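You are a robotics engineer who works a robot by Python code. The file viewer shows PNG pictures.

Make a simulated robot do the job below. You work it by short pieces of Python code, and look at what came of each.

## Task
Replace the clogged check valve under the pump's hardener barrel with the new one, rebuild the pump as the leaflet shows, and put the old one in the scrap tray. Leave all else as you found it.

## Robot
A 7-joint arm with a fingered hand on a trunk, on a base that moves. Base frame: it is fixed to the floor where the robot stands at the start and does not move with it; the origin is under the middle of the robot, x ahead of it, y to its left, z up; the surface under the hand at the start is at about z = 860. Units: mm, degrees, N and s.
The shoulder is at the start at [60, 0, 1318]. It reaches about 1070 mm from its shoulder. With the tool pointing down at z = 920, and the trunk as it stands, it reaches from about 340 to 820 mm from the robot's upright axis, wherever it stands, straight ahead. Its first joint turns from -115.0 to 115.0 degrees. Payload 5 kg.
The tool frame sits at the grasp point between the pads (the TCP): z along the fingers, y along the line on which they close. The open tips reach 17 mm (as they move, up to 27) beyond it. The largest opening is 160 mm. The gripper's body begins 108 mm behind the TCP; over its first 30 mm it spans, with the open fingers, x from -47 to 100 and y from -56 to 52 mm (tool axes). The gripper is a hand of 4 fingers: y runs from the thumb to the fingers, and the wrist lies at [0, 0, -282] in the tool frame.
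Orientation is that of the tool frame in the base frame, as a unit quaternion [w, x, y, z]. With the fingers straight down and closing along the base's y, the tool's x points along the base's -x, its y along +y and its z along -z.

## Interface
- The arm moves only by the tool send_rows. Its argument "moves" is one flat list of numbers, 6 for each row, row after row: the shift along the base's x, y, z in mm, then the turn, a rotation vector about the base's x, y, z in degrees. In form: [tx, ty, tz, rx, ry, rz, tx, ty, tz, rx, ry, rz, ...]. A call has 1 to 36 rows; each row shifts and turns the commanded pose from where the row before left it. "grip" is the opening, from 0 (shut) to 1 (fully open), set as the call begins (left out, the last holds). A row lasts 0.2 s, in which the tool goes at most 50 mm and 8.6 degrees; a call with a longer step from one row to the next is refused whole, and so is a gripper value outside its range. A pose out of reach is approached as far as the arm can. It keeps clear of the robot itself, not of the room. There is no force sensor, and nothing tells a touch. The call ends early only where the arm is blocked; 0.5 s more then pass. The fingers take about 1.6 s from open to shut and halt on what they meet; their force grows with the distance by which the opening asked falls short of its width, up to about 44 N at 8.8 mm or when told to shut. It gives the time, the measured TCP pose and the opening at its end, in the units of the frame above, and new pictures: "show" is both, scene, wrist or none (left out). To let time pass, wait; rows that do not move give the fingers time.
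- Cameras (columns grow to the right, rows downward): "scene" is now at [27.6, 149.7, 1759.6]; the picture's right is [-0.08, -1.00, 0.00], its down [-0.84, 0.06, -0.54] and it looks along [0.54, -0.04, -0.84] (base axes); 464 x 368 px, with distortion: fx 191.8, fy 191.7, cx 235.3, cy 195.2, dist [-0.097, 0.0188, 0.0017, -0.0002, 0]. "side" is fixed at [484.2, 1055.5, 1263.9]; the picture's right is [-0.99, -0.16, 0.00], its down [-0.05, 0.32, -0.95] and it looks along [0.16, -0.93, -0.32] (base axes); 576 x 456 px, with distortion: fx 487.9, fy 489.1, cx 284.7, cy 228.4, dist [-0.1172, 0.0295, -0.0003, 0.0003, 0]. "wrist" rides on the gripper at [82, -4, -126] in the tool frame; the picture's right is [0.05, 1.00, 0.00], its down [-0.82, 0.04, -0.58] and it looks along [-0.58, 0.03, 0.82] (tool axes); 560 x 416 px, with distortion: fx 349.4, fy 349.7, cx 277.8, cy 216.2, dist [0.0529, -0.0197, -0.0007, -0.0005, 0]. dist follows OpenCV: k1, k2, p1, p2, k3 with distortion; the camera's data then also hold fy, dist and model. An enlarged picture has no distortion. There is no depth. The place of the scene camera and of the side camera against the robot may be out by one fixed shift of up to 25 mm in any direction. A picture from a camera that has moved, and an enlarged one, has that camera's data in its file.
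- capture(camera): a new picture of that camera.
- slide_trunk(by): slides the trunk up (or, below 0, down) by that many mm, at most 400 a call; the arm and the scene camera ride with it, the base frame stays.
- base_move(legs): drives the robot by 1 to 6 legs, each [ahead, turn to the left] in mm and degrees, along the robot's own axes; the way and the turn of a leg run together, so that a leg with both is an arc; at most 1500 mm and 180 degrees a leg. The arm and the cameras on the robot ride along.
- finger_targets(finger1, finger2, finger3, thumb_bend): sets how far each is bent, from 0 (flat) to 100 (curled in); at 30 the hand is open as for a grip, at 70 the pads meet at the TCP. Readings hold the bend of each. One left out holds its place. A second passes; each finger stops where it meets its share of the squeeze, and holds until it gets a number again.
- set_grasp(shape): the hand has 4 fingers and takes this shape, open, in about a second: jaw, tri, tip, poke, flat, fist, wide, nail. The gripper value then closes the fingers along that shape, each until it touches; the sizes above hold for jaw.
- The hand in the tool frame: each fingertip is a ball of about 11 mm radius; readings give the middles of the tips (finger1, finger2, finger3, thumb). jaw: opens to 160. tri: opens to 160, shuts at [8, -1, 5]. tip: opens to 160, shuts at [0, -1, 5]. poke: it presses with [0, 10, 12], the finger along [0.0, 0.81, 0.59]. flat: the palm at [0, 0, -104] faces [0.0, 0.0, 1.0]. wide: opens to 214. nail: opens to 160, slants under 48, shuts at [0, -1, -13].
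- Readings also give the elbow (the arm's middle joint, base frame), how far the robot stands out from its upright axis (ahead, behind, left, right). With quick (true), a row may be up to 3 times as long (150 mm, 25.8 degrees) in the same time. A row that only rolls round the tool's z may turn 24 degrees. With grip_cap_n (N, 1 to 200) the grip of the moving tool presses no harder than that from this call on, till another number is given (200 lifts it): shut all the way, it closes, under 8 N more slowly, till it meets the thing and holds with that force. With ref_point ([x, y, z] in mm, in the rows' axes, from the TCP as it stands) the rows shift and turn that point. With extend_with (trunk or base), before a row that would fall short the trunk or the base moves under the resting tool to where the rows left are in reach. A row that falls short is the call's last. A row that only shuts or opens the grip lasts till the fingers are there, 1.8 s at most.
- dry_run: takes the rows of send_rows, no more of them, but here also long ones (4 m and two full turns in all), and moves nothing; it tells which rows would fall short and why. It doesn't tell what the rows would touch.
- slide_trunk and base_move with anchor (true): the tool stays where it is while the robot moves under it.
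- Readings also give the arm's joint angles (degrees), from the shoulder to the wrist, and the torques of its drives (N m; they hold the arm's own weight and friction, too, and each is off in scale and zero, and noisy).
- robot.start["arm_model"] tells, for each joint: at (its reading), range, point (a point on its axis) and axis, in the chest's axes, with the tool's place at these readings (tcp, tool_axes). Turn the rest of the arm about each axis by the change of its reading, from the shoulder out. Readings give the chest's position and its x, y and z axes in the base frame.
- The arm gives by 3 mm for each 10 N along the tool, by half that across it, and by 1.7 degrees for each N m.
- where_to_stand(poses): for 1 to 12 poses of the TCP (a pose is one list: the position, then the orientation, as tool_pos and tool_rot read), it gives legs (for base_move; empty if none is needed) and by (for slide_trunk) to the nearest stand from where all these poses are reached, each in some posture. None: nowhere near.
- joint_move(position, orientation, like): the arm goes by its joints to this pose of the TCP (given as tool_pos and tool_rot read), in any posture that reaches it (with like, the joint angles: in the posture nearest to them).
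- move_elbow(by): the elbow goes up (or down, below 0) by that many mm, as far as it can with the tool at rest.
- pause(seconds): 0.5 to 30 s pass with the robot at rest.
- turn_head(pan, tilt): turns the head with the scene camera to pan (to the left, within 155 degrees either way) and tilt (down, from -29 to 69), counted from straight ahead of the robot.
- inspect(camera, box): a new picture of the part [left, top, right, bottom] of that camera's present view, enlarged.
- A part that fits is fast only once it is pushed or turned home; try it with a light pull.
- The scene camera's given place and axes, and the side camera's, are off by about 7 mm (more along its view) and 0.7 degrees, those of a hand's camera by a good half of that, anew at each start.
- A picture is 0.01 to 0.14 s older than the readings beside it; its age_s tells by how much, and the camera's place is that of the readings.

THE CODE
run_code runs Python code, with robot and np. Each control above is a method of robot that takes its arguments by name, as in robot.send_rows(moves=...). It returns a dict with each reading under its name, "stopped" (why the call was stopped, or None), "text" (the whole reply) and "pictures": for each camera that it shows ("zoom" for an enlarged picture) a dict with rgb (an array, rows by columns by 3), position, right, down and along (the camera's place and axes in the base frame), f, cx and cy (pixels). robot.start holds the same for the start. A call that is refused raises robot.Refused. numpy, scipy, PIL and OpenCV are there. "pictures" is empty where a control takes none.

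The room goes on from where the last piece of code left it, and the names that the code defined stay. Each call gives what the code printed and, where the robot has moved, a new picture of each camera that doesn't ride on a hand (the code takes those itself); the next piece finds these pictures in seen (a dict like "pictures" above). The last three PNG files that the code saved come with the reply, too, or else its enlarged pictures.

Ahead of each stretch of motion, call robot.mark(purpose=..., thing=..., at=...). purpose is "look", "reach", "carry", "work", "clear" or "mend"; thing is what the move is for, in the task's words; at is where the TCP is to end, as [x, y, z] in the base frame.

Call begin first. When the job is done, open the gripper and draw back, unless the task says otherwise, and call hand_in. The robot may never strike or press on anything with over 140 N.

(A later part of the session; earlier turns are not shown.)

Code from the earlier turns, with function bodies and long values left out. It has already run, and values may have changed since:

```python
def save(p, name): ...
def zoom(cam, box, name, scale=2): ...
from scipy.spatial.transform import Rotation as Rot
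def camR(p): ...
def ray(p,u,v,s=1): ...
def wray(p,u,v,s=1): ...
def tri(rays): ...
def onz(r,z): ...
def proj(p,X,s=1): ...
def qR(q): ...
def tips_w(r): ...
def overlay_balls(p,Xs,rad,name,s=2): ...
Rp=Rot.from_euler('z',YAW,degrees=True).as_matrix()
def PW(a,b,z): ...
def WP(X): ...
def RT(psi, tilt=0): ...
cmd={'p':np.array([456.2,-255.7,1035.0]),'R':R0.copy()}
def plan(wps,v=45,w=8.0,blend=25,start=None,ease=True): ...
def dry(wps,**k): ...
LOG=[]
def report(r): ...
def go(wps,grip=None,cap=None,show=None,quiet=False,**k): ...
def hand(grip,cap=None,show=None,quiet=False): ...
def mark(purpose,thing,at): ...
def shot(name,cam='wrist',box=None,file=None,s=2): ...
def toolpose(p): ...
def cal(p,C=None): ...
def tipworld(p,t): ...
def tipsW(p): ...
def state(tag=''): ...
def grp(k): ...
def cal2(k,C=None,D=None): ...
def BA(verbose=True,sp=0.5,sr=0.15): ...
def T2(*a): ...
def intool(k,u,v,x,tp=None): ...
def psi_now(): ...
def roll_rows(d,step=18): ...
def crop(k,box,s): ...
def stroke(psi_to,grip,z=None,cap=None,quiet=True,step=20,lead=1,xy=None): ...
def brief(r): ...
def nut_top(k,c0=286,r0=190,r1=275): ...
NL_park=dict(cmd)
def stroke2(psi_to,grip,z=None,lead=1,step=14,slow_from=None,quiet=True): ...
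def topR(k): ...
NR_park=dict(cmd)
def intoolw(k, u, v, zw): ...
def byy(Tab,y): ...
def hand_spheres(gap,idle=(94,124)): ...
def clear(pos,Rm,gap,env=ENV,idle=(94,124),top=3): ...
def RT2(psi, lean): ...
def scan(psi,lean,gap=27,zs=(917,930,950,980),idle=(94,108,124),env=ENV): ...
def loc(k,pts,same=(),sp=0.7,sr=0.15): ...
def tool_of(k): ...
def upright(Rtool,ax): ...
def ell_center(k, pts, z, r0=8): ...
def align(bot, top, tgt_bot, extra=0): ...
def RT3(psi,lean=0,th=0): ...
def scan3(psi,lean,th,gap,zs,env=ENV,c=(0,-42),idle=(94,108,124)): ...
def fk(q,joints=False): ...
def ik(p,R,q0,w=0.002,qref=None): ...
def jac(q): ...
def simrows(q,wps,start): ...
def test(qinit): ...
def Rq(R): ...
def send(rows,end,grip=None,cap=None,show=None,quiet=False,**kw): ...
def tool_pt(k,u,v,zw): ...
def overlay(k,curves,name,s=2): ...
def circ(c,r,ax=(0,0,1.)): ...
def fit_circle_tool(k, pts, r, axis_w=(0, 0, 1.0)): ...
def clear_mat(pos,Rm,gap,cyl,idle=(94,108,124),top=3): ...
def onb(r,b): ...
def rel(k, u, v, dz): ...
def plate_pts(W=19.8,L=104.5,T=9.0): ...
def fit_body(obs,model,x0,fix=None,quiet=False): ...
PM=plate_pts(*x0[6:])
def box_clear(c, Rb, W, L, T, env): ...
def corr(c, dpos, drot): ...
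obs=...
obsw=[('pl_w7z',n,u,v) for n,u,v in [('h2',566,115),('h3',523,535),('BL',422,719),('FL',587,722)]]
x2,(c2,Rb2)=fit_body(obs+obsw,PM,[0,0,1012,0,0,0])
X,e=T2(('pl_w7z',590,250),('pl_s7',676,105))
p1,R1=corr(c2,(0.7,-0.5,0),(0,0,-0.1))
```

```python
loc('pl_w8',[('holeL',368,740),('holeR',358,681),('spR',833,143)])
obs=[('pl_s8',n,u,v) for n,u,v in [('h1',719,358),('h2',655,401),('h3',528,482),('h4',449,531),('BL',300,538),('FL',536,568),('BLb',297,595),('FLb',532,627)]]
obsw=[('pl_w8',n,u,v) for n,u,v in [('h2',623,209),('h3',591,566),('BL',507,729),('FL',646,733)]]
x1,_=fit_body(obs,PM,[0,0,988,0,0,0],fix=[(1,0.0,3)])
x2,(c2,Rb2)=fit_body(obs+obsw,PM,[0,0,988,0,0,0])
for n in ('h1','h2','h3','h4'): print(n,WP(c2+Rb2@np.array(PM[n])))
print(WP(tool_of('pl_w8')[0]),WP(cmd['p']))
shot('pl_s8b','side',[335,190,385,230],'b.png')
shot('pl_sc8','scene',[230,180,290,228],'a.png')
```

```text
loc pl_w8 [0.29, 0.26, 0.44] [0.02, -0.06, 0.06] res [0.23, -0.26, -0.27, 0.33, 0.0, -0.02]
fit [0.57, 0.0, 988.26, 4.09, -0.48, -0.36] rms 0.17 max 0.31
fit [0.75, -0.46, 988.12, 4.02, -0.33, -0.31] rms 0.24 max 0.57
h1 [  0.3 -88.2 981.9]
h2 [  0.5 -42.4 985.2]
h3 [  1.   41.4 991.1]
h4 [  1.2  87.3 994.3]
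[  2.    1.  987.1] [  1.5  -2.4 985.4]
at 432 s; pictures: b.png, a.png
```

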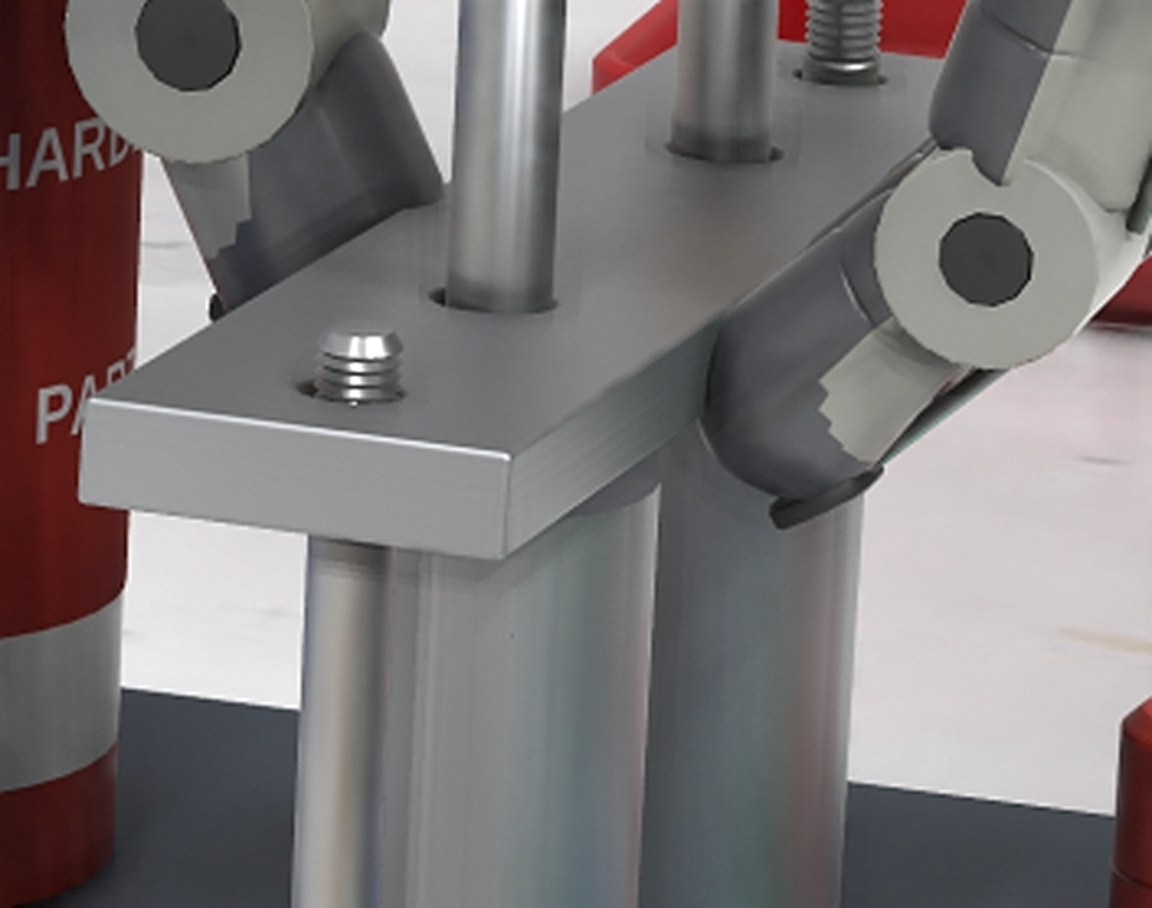

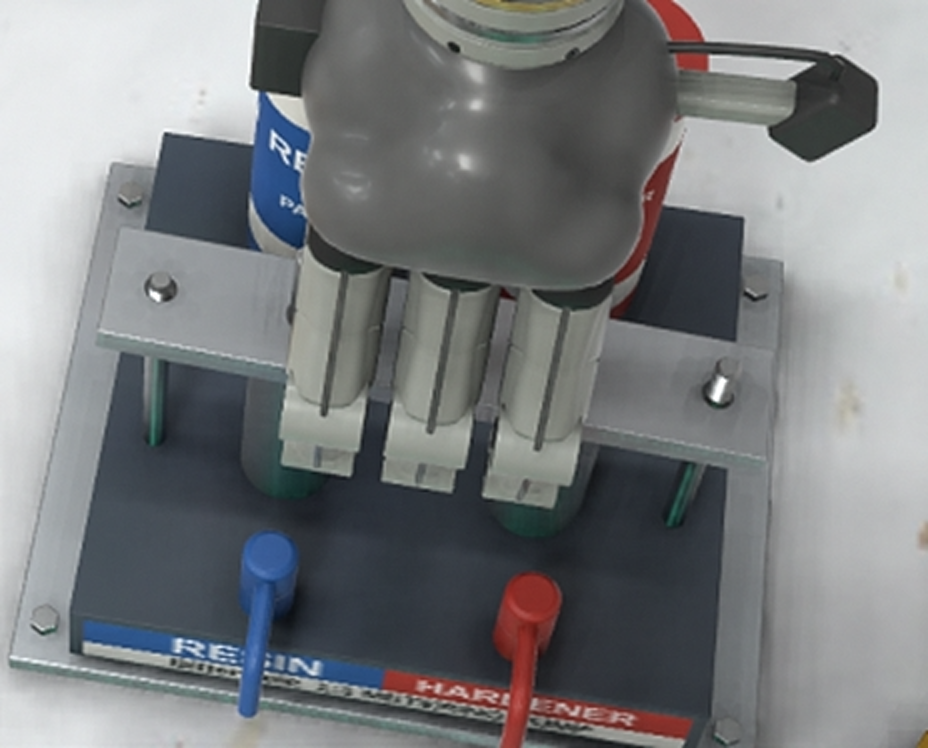

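```python
mark('mend','top plate',PW(0.8,-0.5,984.5))
p1,R1=corr(c2,(-0.8,0.2,2.0),(0,0,0.2))
r=go([(p1,R1,1.2),(p1-[0,0,4.5],R1,2)],blend=0.3,w=1)
shot('pl_s9','side',[315,165,405,237],'b.png')
shot('pl_w9','wrist',None,'a.png')
```

```text
t 432.9 stop None pump [  1.8  -0.1 987.5] err(pump) [1.1 2.2 4.6] rot [0.51, -0.26, -0.08] gap 38.4
  tips [[29.9, 28.6, 5.6], [-0.1, 27.9, 5.0], [-30.8, 28.2, 5.8], [-0.6, -29.6, 2.4]] bend [62.0, 62.0, 62.0, 61.0]
  q [50.8, 53.2, 57.8, 125.6, 124.2, -53.7, 85.2] tau [-0.12, -17.46, 5.93, -0.52, 0.35, -0.2, 0.42]
at 433 s; pictures: scene, side, b.png, a.png
```

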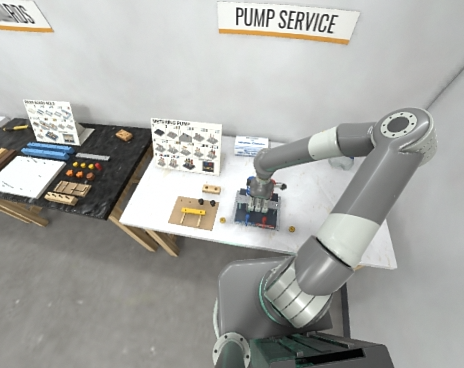

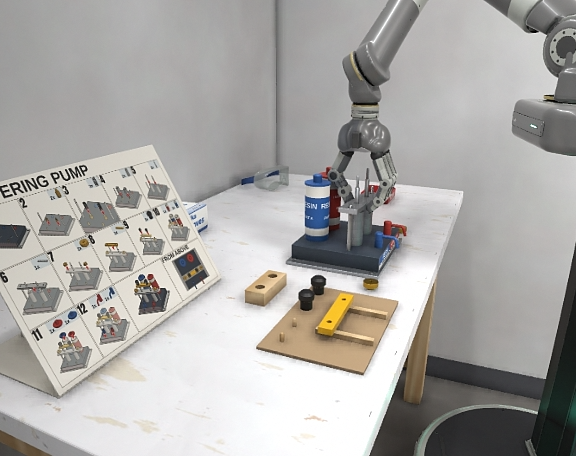

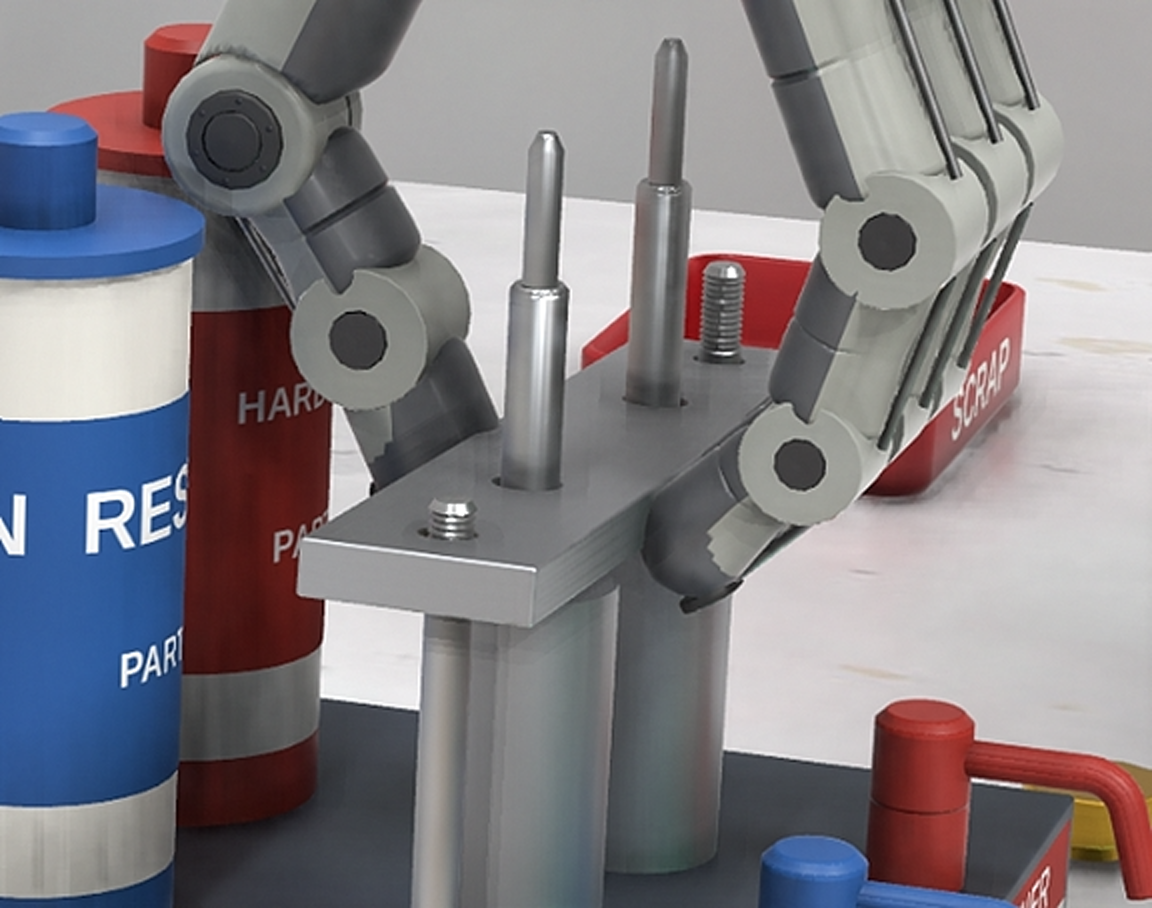

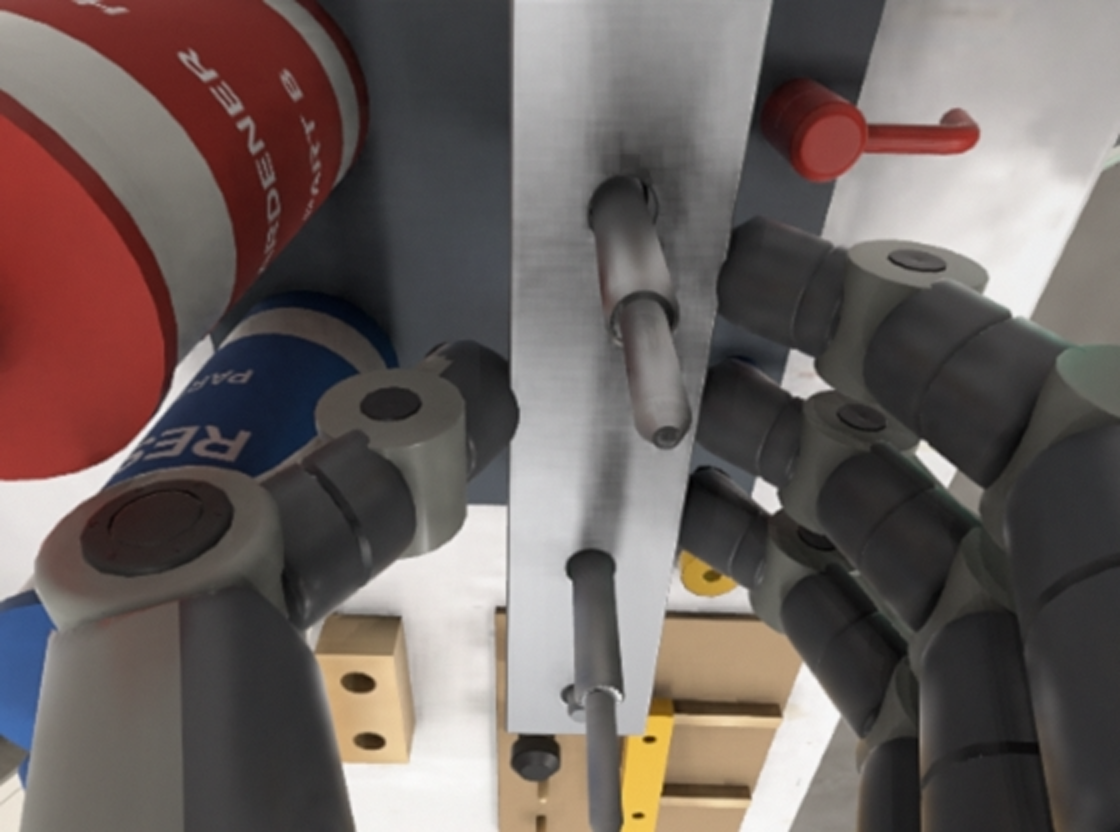

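```python
p0=WP(cmd['p'])
r=go([(PW(p0[0],p0[1],991),None,3)])
shot('pl_s10','side',[335,190,385,230],'b.png')
shot('pl_w10','wrist',None,'a.png')
shot('pl_sc10','scene',[230,180,290,228],'c.png')
```

```text
t 434.1 stop None pump [  1.   -0.6 991. ] err(pump) [0.3 1.6 0. ] rot [0.15, 0.02, -0.33] gap 38.4
  tips [[29.9, 28.6, 5.6], [-0.1, 27.9, 5.0], [-30.8, 28.2, 5.8], [-0.6, -29.6, 2.4]] bend [62.0, 62.0, 61.0, 61.0]
  q [50.9, 52.5, 58.2, 125.8, 125.2, -54.1, 85.0] tau [-0.16, -20.78, 8.59, -3.29, 0.27, -0.15, 0.46]
at 434 s; pictures: scene, side, b.png, a.png, c.png
```

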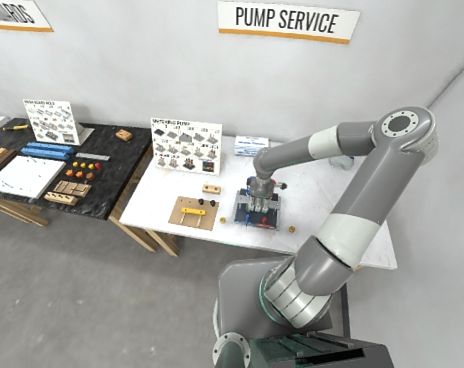

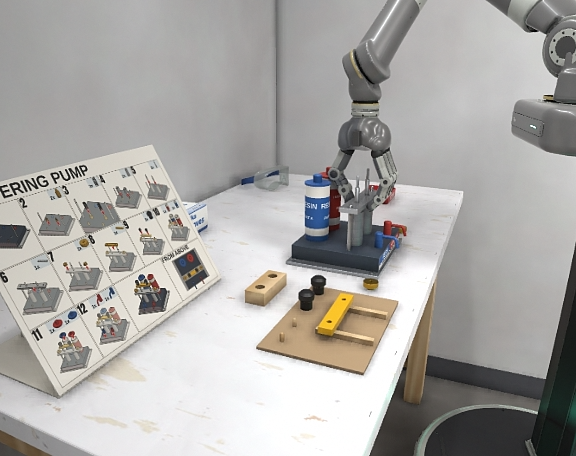

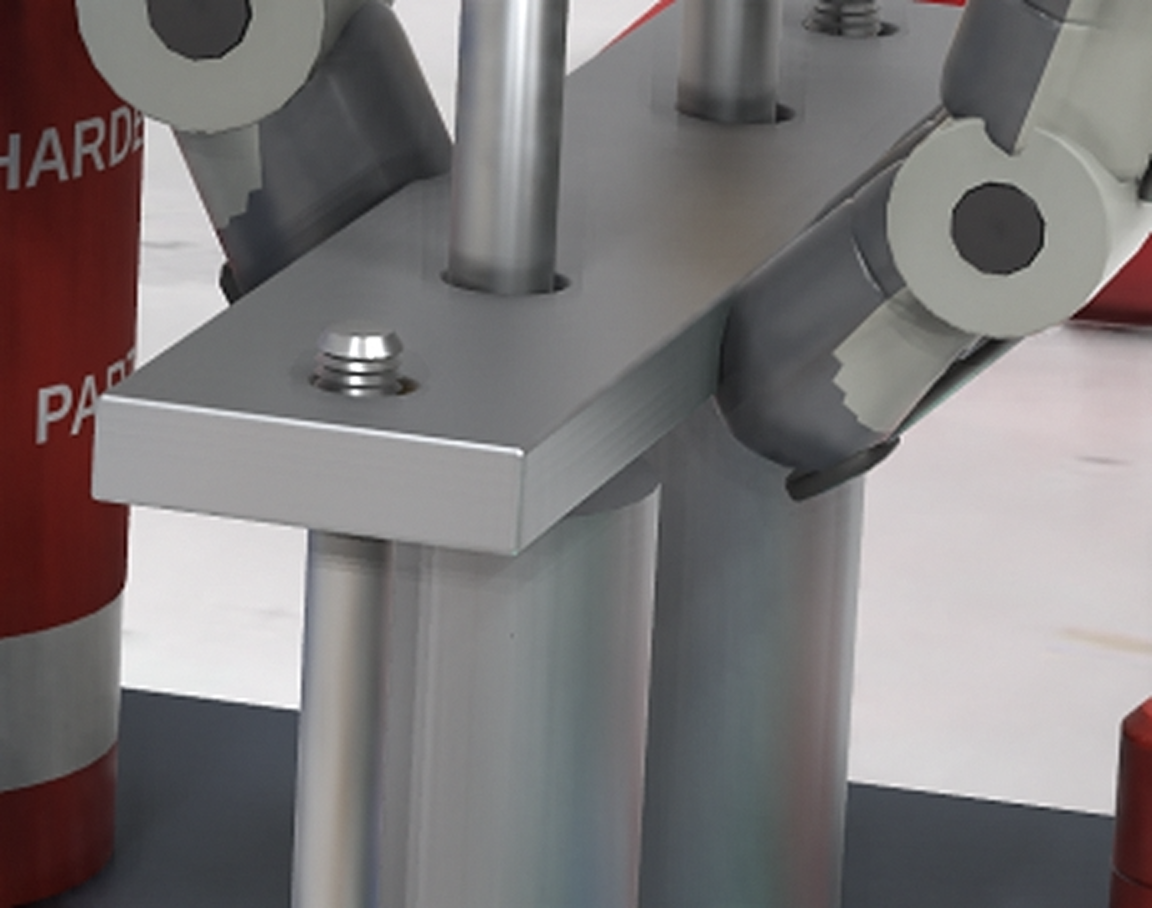

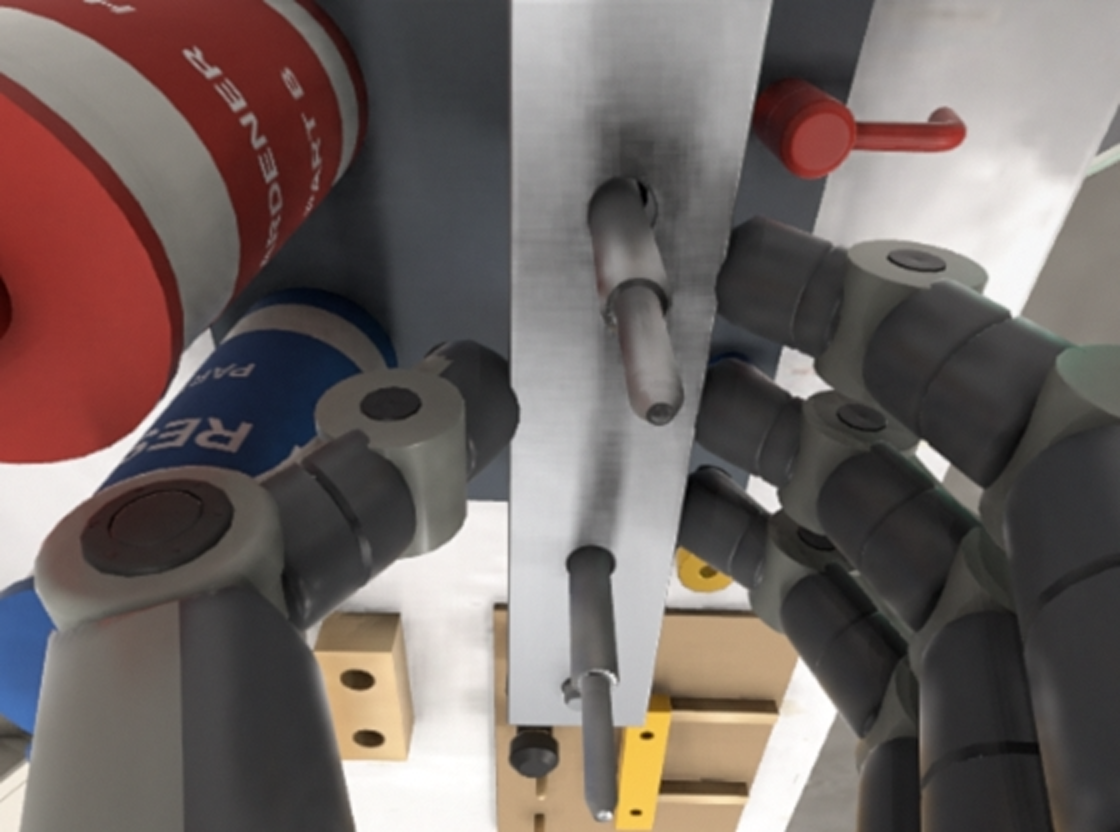

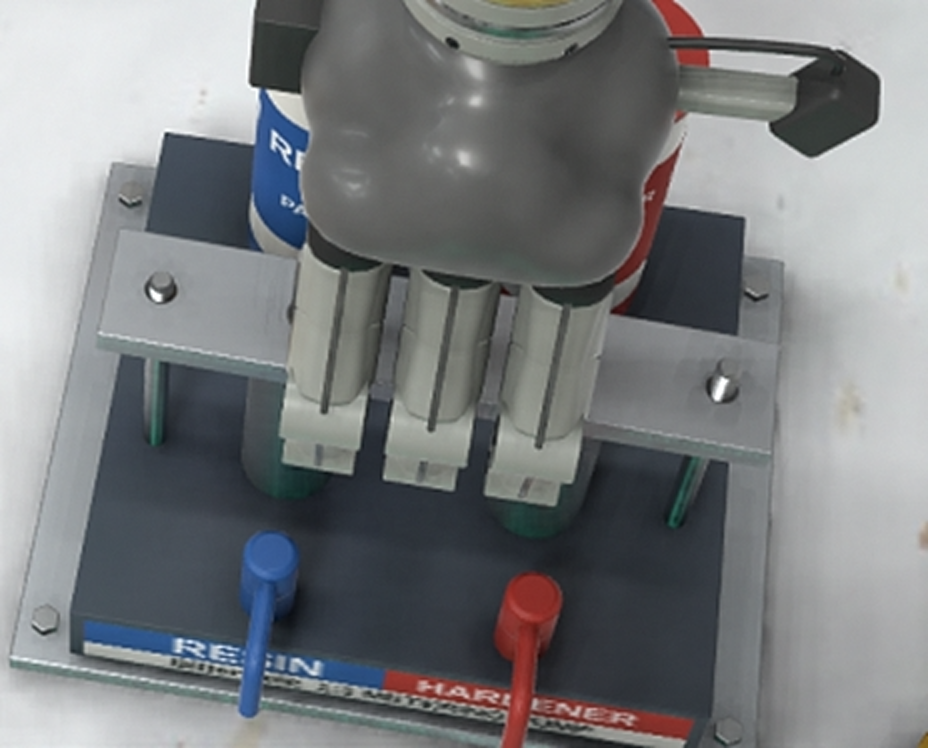

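```python
p0=WP(cmd['p'])
r=go([(PW(p0[0]+0.25,p0[1]-0.1,991),None,1),(PW(p0[0]+0.25,p0[1]-0.1,987),None,1.5)],blend=0.1)
shot('pl_s11','side',[335,190,385,230],'b.png')
shot('pl_w11','wrist',None,'a.png')
```

```text
t 435.2 stop None pump [  1.7  -1.3 986.1] err(pump) [ 0.8  1.  -0.9] rot [0.08, -0.07, 0.08] gap 38.0
  tips [[30.3, 27.0, 4.9], [-0.1, 27.9, 5.0], [-30.8, 28.2, 5.8], [0.3, -30.4, 3.0]] bend [62.0, 62.0, 62.0, 61.0]
  q [50.8, 53.6, 58.0, 125.6, 124.0, -54.4, 85.4] tau [-0.79, -21.64, 9.0, -3.08, 0.02, -0.03, 0.36]
at 435 s; pictures: scene, side, b.png, a.png
```

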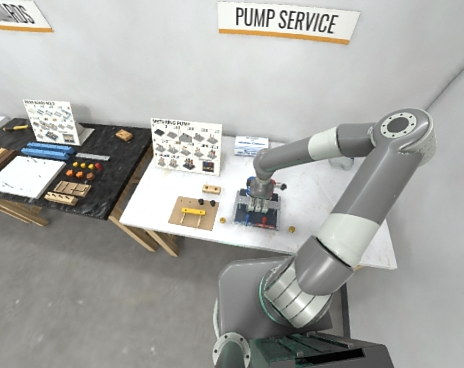

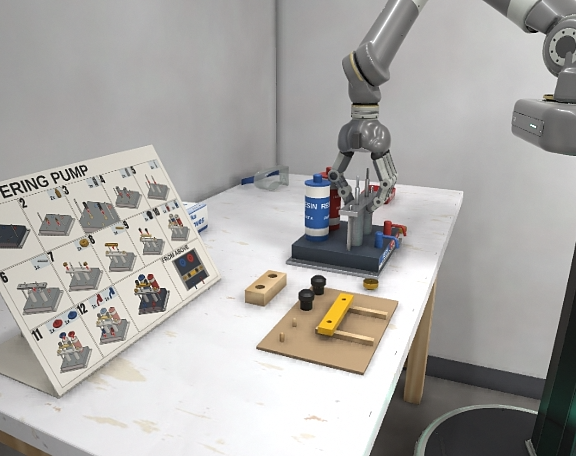

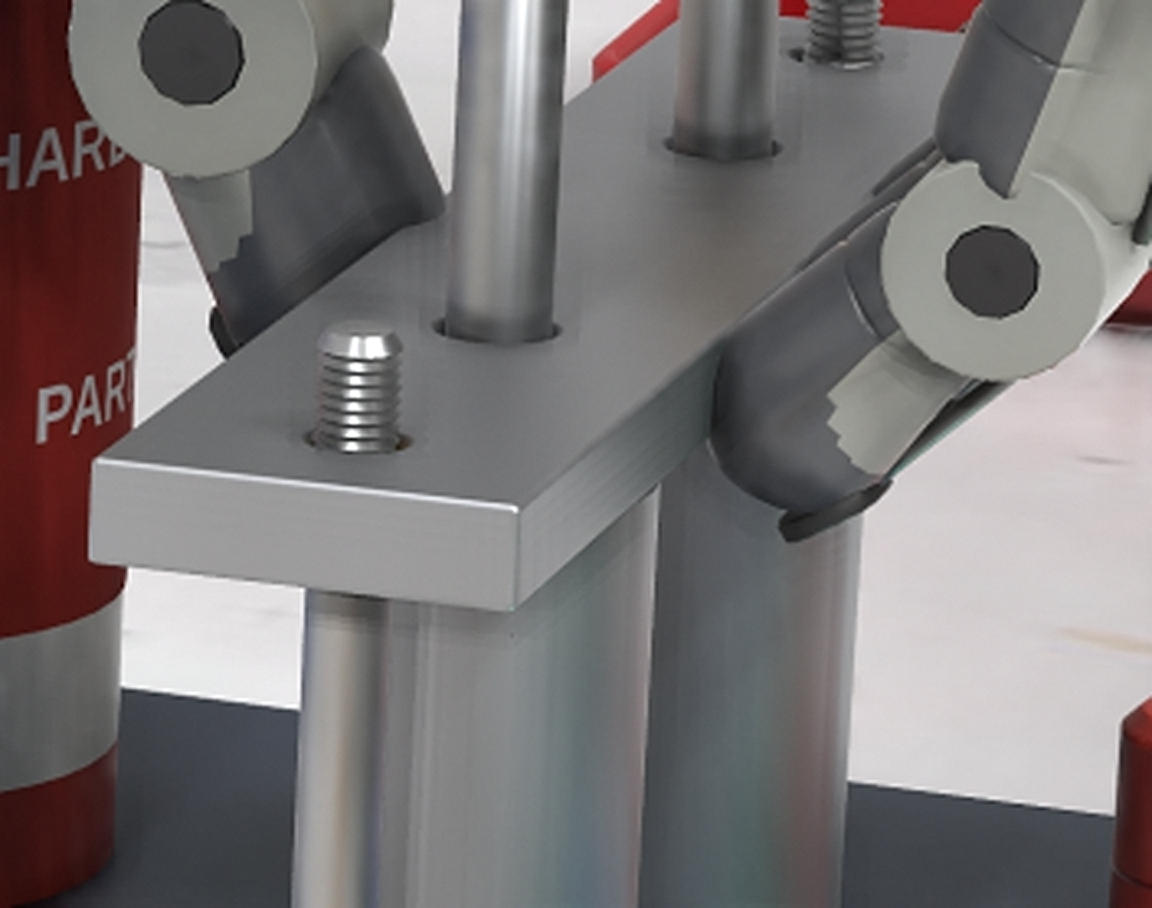

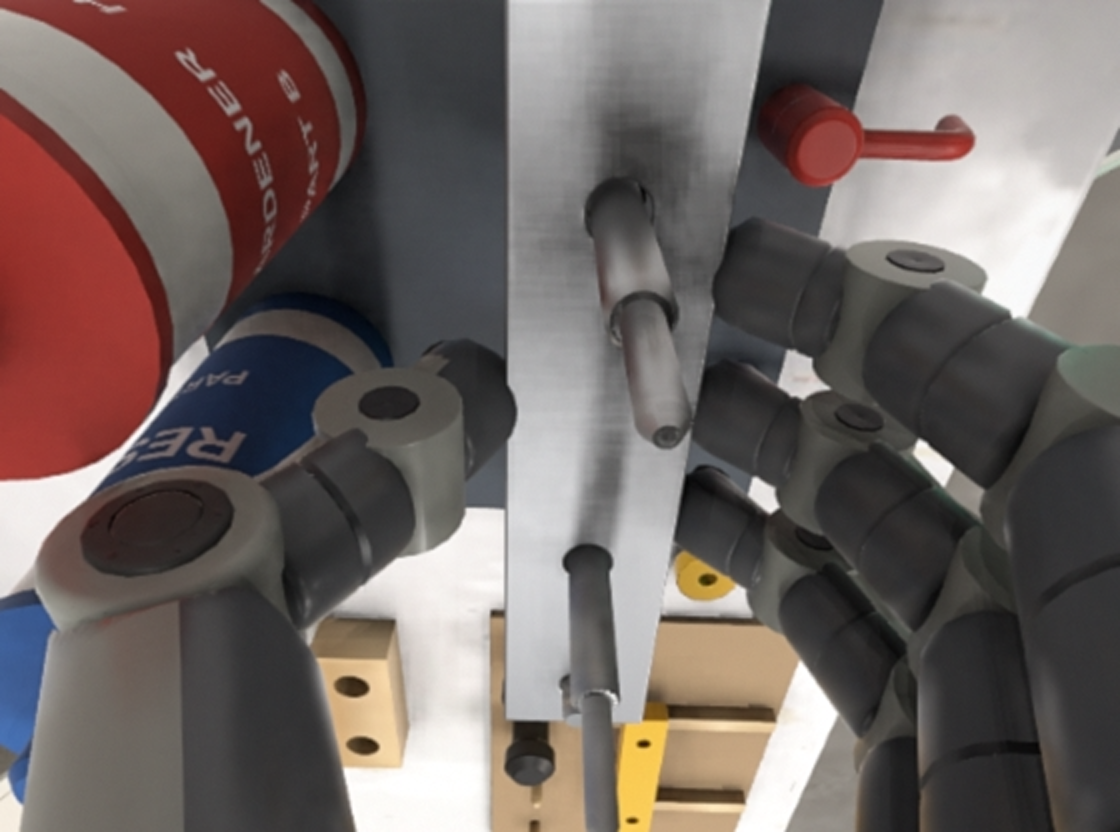

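```python
p0=WP(cmd['p'])
mark('carry','top plate',PW(p0[0],p0[1],983.5))
r=go([(PW(p0[0]-0.2,p0[1],983.3),None,1.8)])
shot('pl_s12','side',[315,165,405,237],'b.png')
shot('pl_w12','wrist',None,'a.png')
```

```text
t 436.1 stop None pump [  2.1   0.2 984. ] err(pump) [1.4 2.6 0.7] rot [-0.01, -0.0, 0.08] gap 38.2
  tips [[30.3, 27.0, 4.9], [-0.1, 27.9, 5.0], [-30.4, 28.0, 5.9], [0.3, -30.4, 3.0]] bend [62.0, 62.0, 62.0, 61.0]
  q [50.4, 53.8, 57.6, 125.5, 123.6, -54.3, 85.7] tau [-1.09, -21.14, 8.47, -2.48, 0.03, -0.05, 0.37]
at 436 s; pictures: scene, side, b.png, a.png
```

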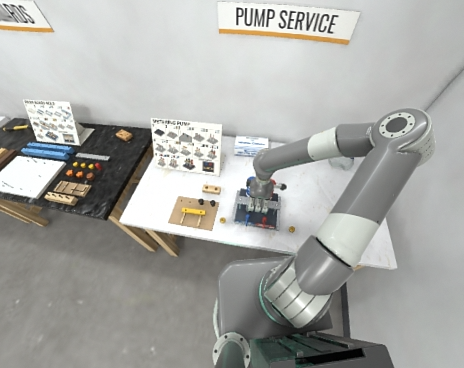

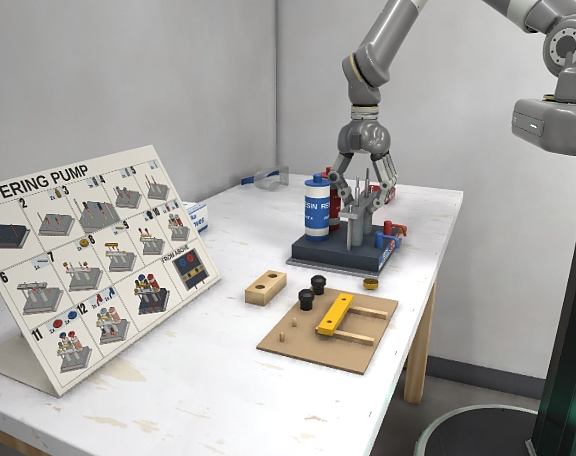

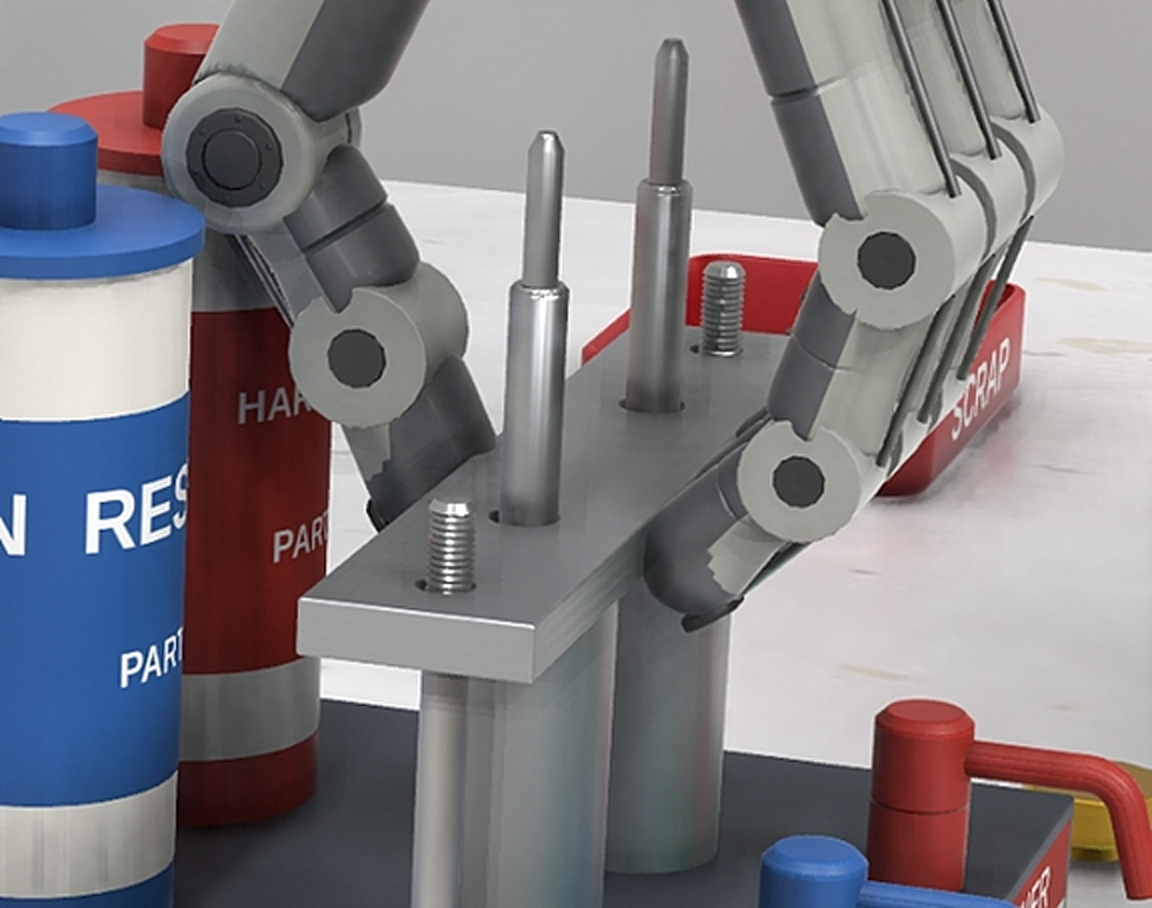

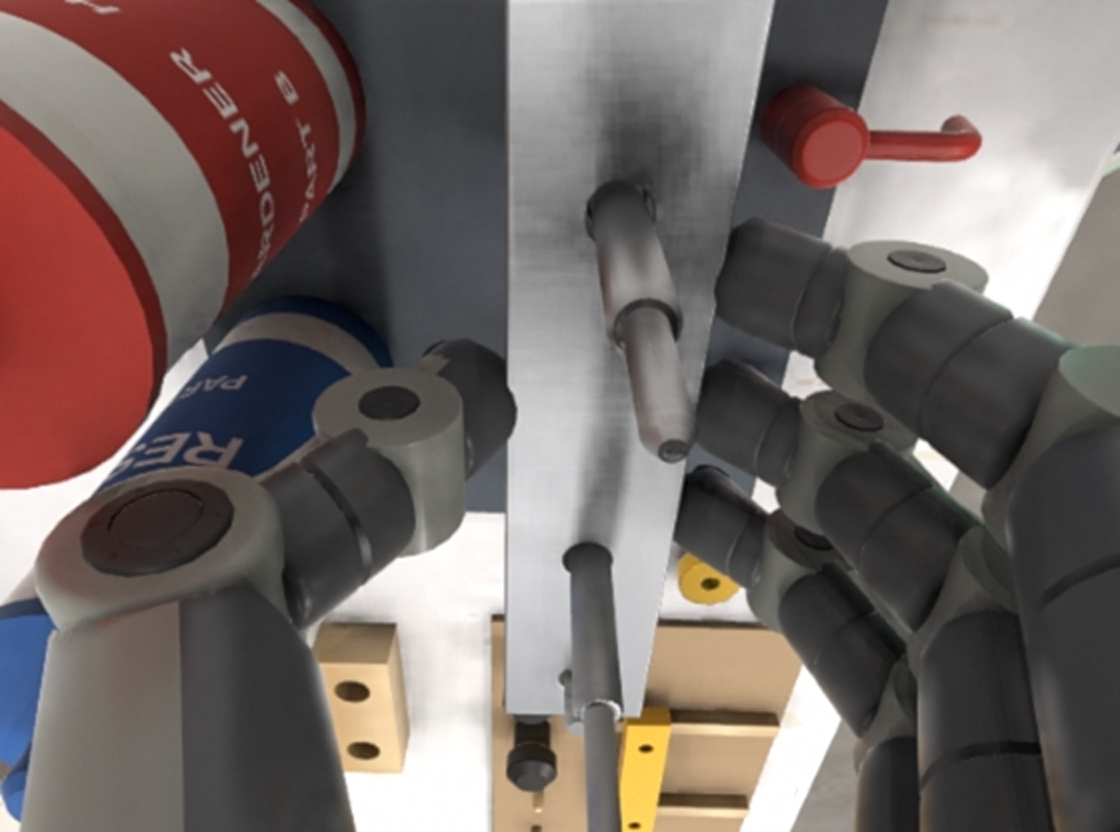

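```python
obs=[('pl_s12',n,u,v) for n,u,v in [('h1',716,349),('h2',651,405),('h3',525,517),('h4',446,585),('BL',299,598),('FL',535,626),('BLb',297,654),('FLb',532,684)]]
x1,_=fit_body(obs,PM,[0,0,985,0,0,0],fix=[(1,0.0,3)])
assert abs(x1[2]-984.3)<0.8 and abs(x1[3])<0.5
p0=WP(cmd['p'])
mark('clear','top plate',PW(-1,-2,1085))
r=go([(PW(p0[0]-1.8,p0[1]+0.5,p0[2]+1),None,3)],grip=0.275,quiet=True)
r=hand(0.275,quiet=True); brief(r); print(r['fingertips'])
shot('pl_s13','side',[315,165,405,237],'b.png')
shot('pl_w13','wrist',None,'a.png')
print(WP(NL_park['p']),WP(NR_park['p']))
for c,r_ in LOG:
    if 60<r_['time']<160: print(r_['time'],np.round(WP(c['p']),1),np.round(WP(r_['tool_pos'])-WP(c['p']),1),np.round(Rp.T@np.degrees(Rot.from_matrix(c['R']@RT(90).T).as_rotvec()),1),r_['finger_gap'],r_['fingertips'][1],r_['fingertips'][3],r_['joint torques'][6])
```

```text
fit [0.93, 0.0, 984.68, 0.63, 0.1, -0.0] rms 0.12 max 0.2
Traceback (most recent call last):
  File "code149", line 3, in <module>
    assert abs(x1[2]-984.3)<0.8 and abs(x1[3])<0.5
           ^^^^^^^^^^^^^^^^^^^^^^^^^^^^^^^^^^^^^^^
AssertionError
at 436 s; pictures: none, as the robot has not moved
```

```python
p0=WP(cmd['p'])
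mark('clear','top plate',PW(-1,-2,1085))
r=go([(PW(p0[0]-1.6,p0[1]+0.5,p0[2]+0.5),None,3)],grip=0.275,quiet=True)
r=hand(0.275,quiet=True); brief(r); print(r['fingertips'])
shot('pl_s13','side',[315,165,405,237],'b.png')
shot('pl_w13','wrist',None,'a.png')
print(WP(NL_park['p']),WP(NR_park['p']))
for c,r_ in LOG:
    if 45<r_['time']<175: print(r_['time'],np.round(WP(c['p']),1),np.round(WP(r_['tool_pos'])-WP(c['p']),1),np.round(Rp.T@np.degrees(Rot.from_matrix(c['R']@RT(90).T).as_rotvec()),1),r_['finger_gap'],r_['fingertips'][1],r_['fingertips'][3],r_['joint torques'][6])
```

```text
t 437.1 pump [  0.9  -0.5 985.3] dz 1.5 gap 42.9 f2 [-0.2, 30.1, 6.5] th [-0.1, -32.8, 3.7] tau7 0.34 q7 85.9
[[29.7, 30.1, 4.9], [-0.2, 30.1, 6.5], [-30.2, 31.9, 6.3], [-0.1, -32.8, 3.7]]
[-70.  168.  879.2] [ -60. -190.  879.]
45.5 [  -0.    87.8 1007. ] [-1.5  0.5  0.2] [0. 0. 0.] 40.1 [-0.3, 30.5, 6.0] [-0.1, -31.7, 3.8] 0.45
47.4 [   0.2   87.4 1002.3] [0.1 1.2 0.7] [  0.   0. -55.] 40.7 [-0.3, 30.5, 6.0] [-0.5, -33.2, 4.2] 0.43
48.5 [   0.2   87.4 1002.3] [-1.2 -0.4  1.2] [  0.   0. -55.] 30.7 [0.2, 26.8, 6.0] [0.3, -26.5, 3.5] 0.31
50.7 [   0.2   87.4 1002.3] [-0.7 -1.3  0.8] [ 0.  0. 45.] 26.1 [0.4, 20.9, 6.3] [-0.2, -24.8, 3.5] 0.33
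53.7 [   0.2   87.4 1002.6] [3.8 1.8 0.9] [  0.   0. -55.] 38.7 [-0.1, 28.5, 6.8] [0.3, -33.7, 4.4] 0.59
56.8 [   0.2   87.4 1004.4] [-4.8  2.  -0.9] [ 0.  0. 45.] 26.2 [0.4, 19.3, 5.1] [0.1, -24.4, 2.2] 0.31
59.5 [   0.2   87.4 1003. ] [-0.2 -1.1  1.9] [  0.   0. -55.] 38.6 [-0.5, 29.5, 5.8] [-0.1, -31.3, 3.8] 0.38
62.4 [   0.2   87.4 1004.8] [ 1.   0.1 -0.4] [ 0.  0. 45.] 26.1 [0.4, 21.2, 6.0] [0.3, -24.4, 3.1] 0.46
65.2 [   0.2   87.4 1003.3] [0.1 0.3 0.2] [  0.   0. -55.] 38.3 [-0.3, 29.1, 6.6] [-0.4, -30.8, 4.1] 0.42
68.1 [   0.2   87.4 1005.1] [ 0.4  0.2 -0.8] [ 0.  0. 45.] 24.9 [-0.4, 21.2, 5.4] [0.2, -24.2, 4.2] 0.44
71.2 [   0.2   87.4 1003.6] [1.4 0.8 2. ] [  0.   0. -56.] 37.6 [0.0, 27.6, 5.9] [-0.7, -31.0, 3.7] 0.32
74.2 [   0.2   87.4 1005.6] [ 1.4 -0.6 -1.3] [ 0.  0. 42.] 25.3 [0.1, 22.3, 6.3] [-0.1, -23.8, 4.2] 0.41
77.2 [   0.2   87.4 1004. ] [ 1.2 -0.6  0.4] [  0.   0. -56.] 36.7 [0.1, 29.4, 6.2] [0.6, -30.9, 3.5] 0.35
80.1 [   0.2   87.4 1006. ] [ 1.  -0.6 -1.4] [ 0.  0. 42.] 25.7 [-0.2, 21.9, 6.3] [-0.3, -24.6, 3.8] 0.34
83.2 [   0.2   87.4 1004.3] [-0.2  0.6  1.1] [  0.   0. -56.] 37.1 [0.2, 28.9, 6.0] [-0.1, -31.8, 5.2] 0.36
86.1 [   0.2   87.4 1006.3] [-0.4  0.6 -0.7] [ 0.  0. 42.] 24.6 [0.1, 22.7, 5.9] [-0.6, -24.7, 4.2] 0.42
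89.1 [   0.2   87.4 1004.6] [-0.7  0.6  0.7] [  0.   0. -56.] 37.0 [-0.1, 29.6, 6.4] [-0.3, -31.3, 4.4] 0.39
92.2 [   0.2   87.4 1006.6] [-0.9 -1.2 -1.5] [ 0.  0. 42.] 24.2 [-0.1, 21.5, 5.6] [-0.1, -24.5, 4.5] 0.38
95.3 [   0.2   87.4 1004.9] [ 1.6 -0.4  1.1] [  0.   0. -56.] 35.8 [0.0, 28.4, 6.3] [-0.1, -31.2, 5.7] 0.39
99.1 [   0.2   87.4 1006.9] [0.9 1.1 2.2] [ 0.  0. 42.] 23.7 [0.7, 22.4, 5.7] [-0.2, -23.1, 4.0] 0.42
102.7 [   0.2   87.4 1005.3] [-0.   0.3  0.6] [  0.   0. -56.] 35.6 [-0.3, 28.0, 6.5] [0.6, -32.2, 5.0] 0.41
106.2 [   0.2   87.4 1007.3] [-0.6  0.6 -0.2] [ 0.  0. 42.] 24.5 [0.0, 22.5, 5.8] [0.6, -24.5, 3.5] 0.47
109.8 [   0.2   87.4 1005.6] [ 0.2 -1.   1.6] [  0.   0. -56.] 35.6 [-0.1, 28.8, 6.7] [0.2, -31.6, 4.0] 0.37
112.8 [   0.2   87.4 1007.6] [ 0.6 -0.7 -0.2] [ 0.  0. 42.] 25.2 [0.1, 22.1, 5.8] [-0.2, -24.5, 3.0] 0.38
115.7 [   0.2   87.4 1005.9] [-1.3 -1.4  0.8] [  0.   0. -56.] 37.2 [-0.4, 28.5, 6.3] [-0.2, -30.5, 3.8] 0.38
118.8 [   0.2   87.4 1007.9] [ 0.4 -1.1 -0.3] [ 0.  0. 42.] 25.1 [0.1, 21.4, 6.1] [0.2, -25.3, 3.2] 0.42
121.7 [   0.2   87.4 1006.3] [ 0.4 -0.4  0.4] [  0.   0. -56.] 36.7 [-0.1, 28.0, 6.0] [-0.4, -31.0, 4.4] 0.35
124.9 [   0.2   87.4 1008.3] [ 0.2 -1.9  0.4] [ 0.  0. 42.] 25.7 [0.5, 20.9, 5.4] [0.3, -24.9, 2.9] 0.43
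127.9 [   0.2   87.4 1006.6] [ 0.9 -0.4  1.9] [  0.   0. -56.] 38.1 [0.3, 28.2, 6.2] [-0.4, -31.0, 4.1] 0.37
131.0 [   0.2   87.4 1008.6] [ 0.5 -0.7  1.2] [ 0.  0. 42.] 24.9 [0.1, 21.8, 5.8] [0.1, -24.5, 4.2] 0.39
134.1 [   0.2   87.4 1006.9] [-0.4  0.3  1.7] [  0.   0. -56.] 37.5 [-0.4, 28.7, 6.3] [-0.8, -31.9, 3.7] 0.36
137.1 [   0.2   87.4 1008.9] [ 0.8 -0.9  0.7] [ 0.  0. 42.] 25.8 [-0.1, 21.5, 6.0] [0.2, -25.0, 3.3] 0.34
140.2 [   0.2   87.4 1007.2] [1.1 0.1 1.3] [  0.   0. -56.] 35.9 [-0.5, 28.8, 7.2] [-0.1, -30.5, 3.8] 0.39
143.3 [   0.2   87.4 1009.2] [ 0.5 -1.7  0.9] [ 0.  0. 42.] 26.8 [0.2, 20.8, 5.4] [0.0, -24.5, 3.2] 0.4
144.7 [   0.2   87.4 1026. ] [-0.2  0.4  1. ] [ 0.  0. 42.] 26.8 [0.2, 20.8, 5.4] [0.0, -24.5, 3.2] 0.4
147.1 [-70.  168.  879.2] [ 0.4 -2.   1.9] [0. 0. 0.] 26.8 [0.2, 20.8, 5.4] [0.0, -24.5, 3.2] 0.38
148.5 [-70.  168.  879.2] [-0.2 -2.4  1.2] [0. 0. 0.] 39.0 [-0.3, 30.7, 6.2] [0.1, -32.1, 4.3] 0.41
151.8 [   0.  -88. 1035.] [0.1 0.3 0.7] [  0.   0. -54.] 40.1 [-0.3, 30.7, 6.2] [0.2, -32.9, 3.9] 0.38
153.0 [   0.1  -87.8 1002.3] [1.1 1.1 2.8] [  0.   0. -56.] 40.1 [-0.3, 30.7, 6.2] [0.2, -32.9, 3.9] 0.35
156.2 [   0.1  -87.8 1003.3] [-1.8  0.3  0.7] [ 0.  0. 30.] 26.1 [0.3, 20.4, 6.7] [0.5, -24.9, 2.5] 0.45
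159.1 [   0.1  -87.8 1002.8] [ 1.6 -0.3  0.6] [  0.   0. -57.] 37.7 [-0.1, 29.0, 6.0] [0.2, -30.7, 3.7] 0.34
162.2 [   0.1  -87.8 1003.4] [-0.4 -1.1  1. ] [ 0.  0. 30.] 25.4 [0.3, 20.9, 6.5] [0.7, -24.3, 3.9] 0.38
165.1 [   0.1  -87.8 1003.1] [-0.1 -0.8  0.9] [  0.   0. -57.] 37.8 [0.4, 28.9, 5.7] [0.9, -30.2, 4.0] 0.4
168.5 [   0.1  -87.8 1003.7] [ 0.2 -1.3  0.8] [ 0.  0. 30.] 25.7 [0.5, 21.6, 6.2] [0.0, -24.7, 2.7] 0.37
171.4 [   0.1  -87.8 1003.4] [-0.1 -0.7  1.1] [  0.   0. -57.] 37.3 [0.5, 28.9, 6.2] [0.4, -31.0, 4.3] 0.44
174.4 [   0.1  -87.8 1004. ] [-0.5 -0.4  1.7] [ 0.  0. 30.] 27.0 [-0.2, 20.5, 4.2] [0.5, -25.3, 2.9] 0.43
at 437 s; pictures: scene, side, b.png, a.png
```

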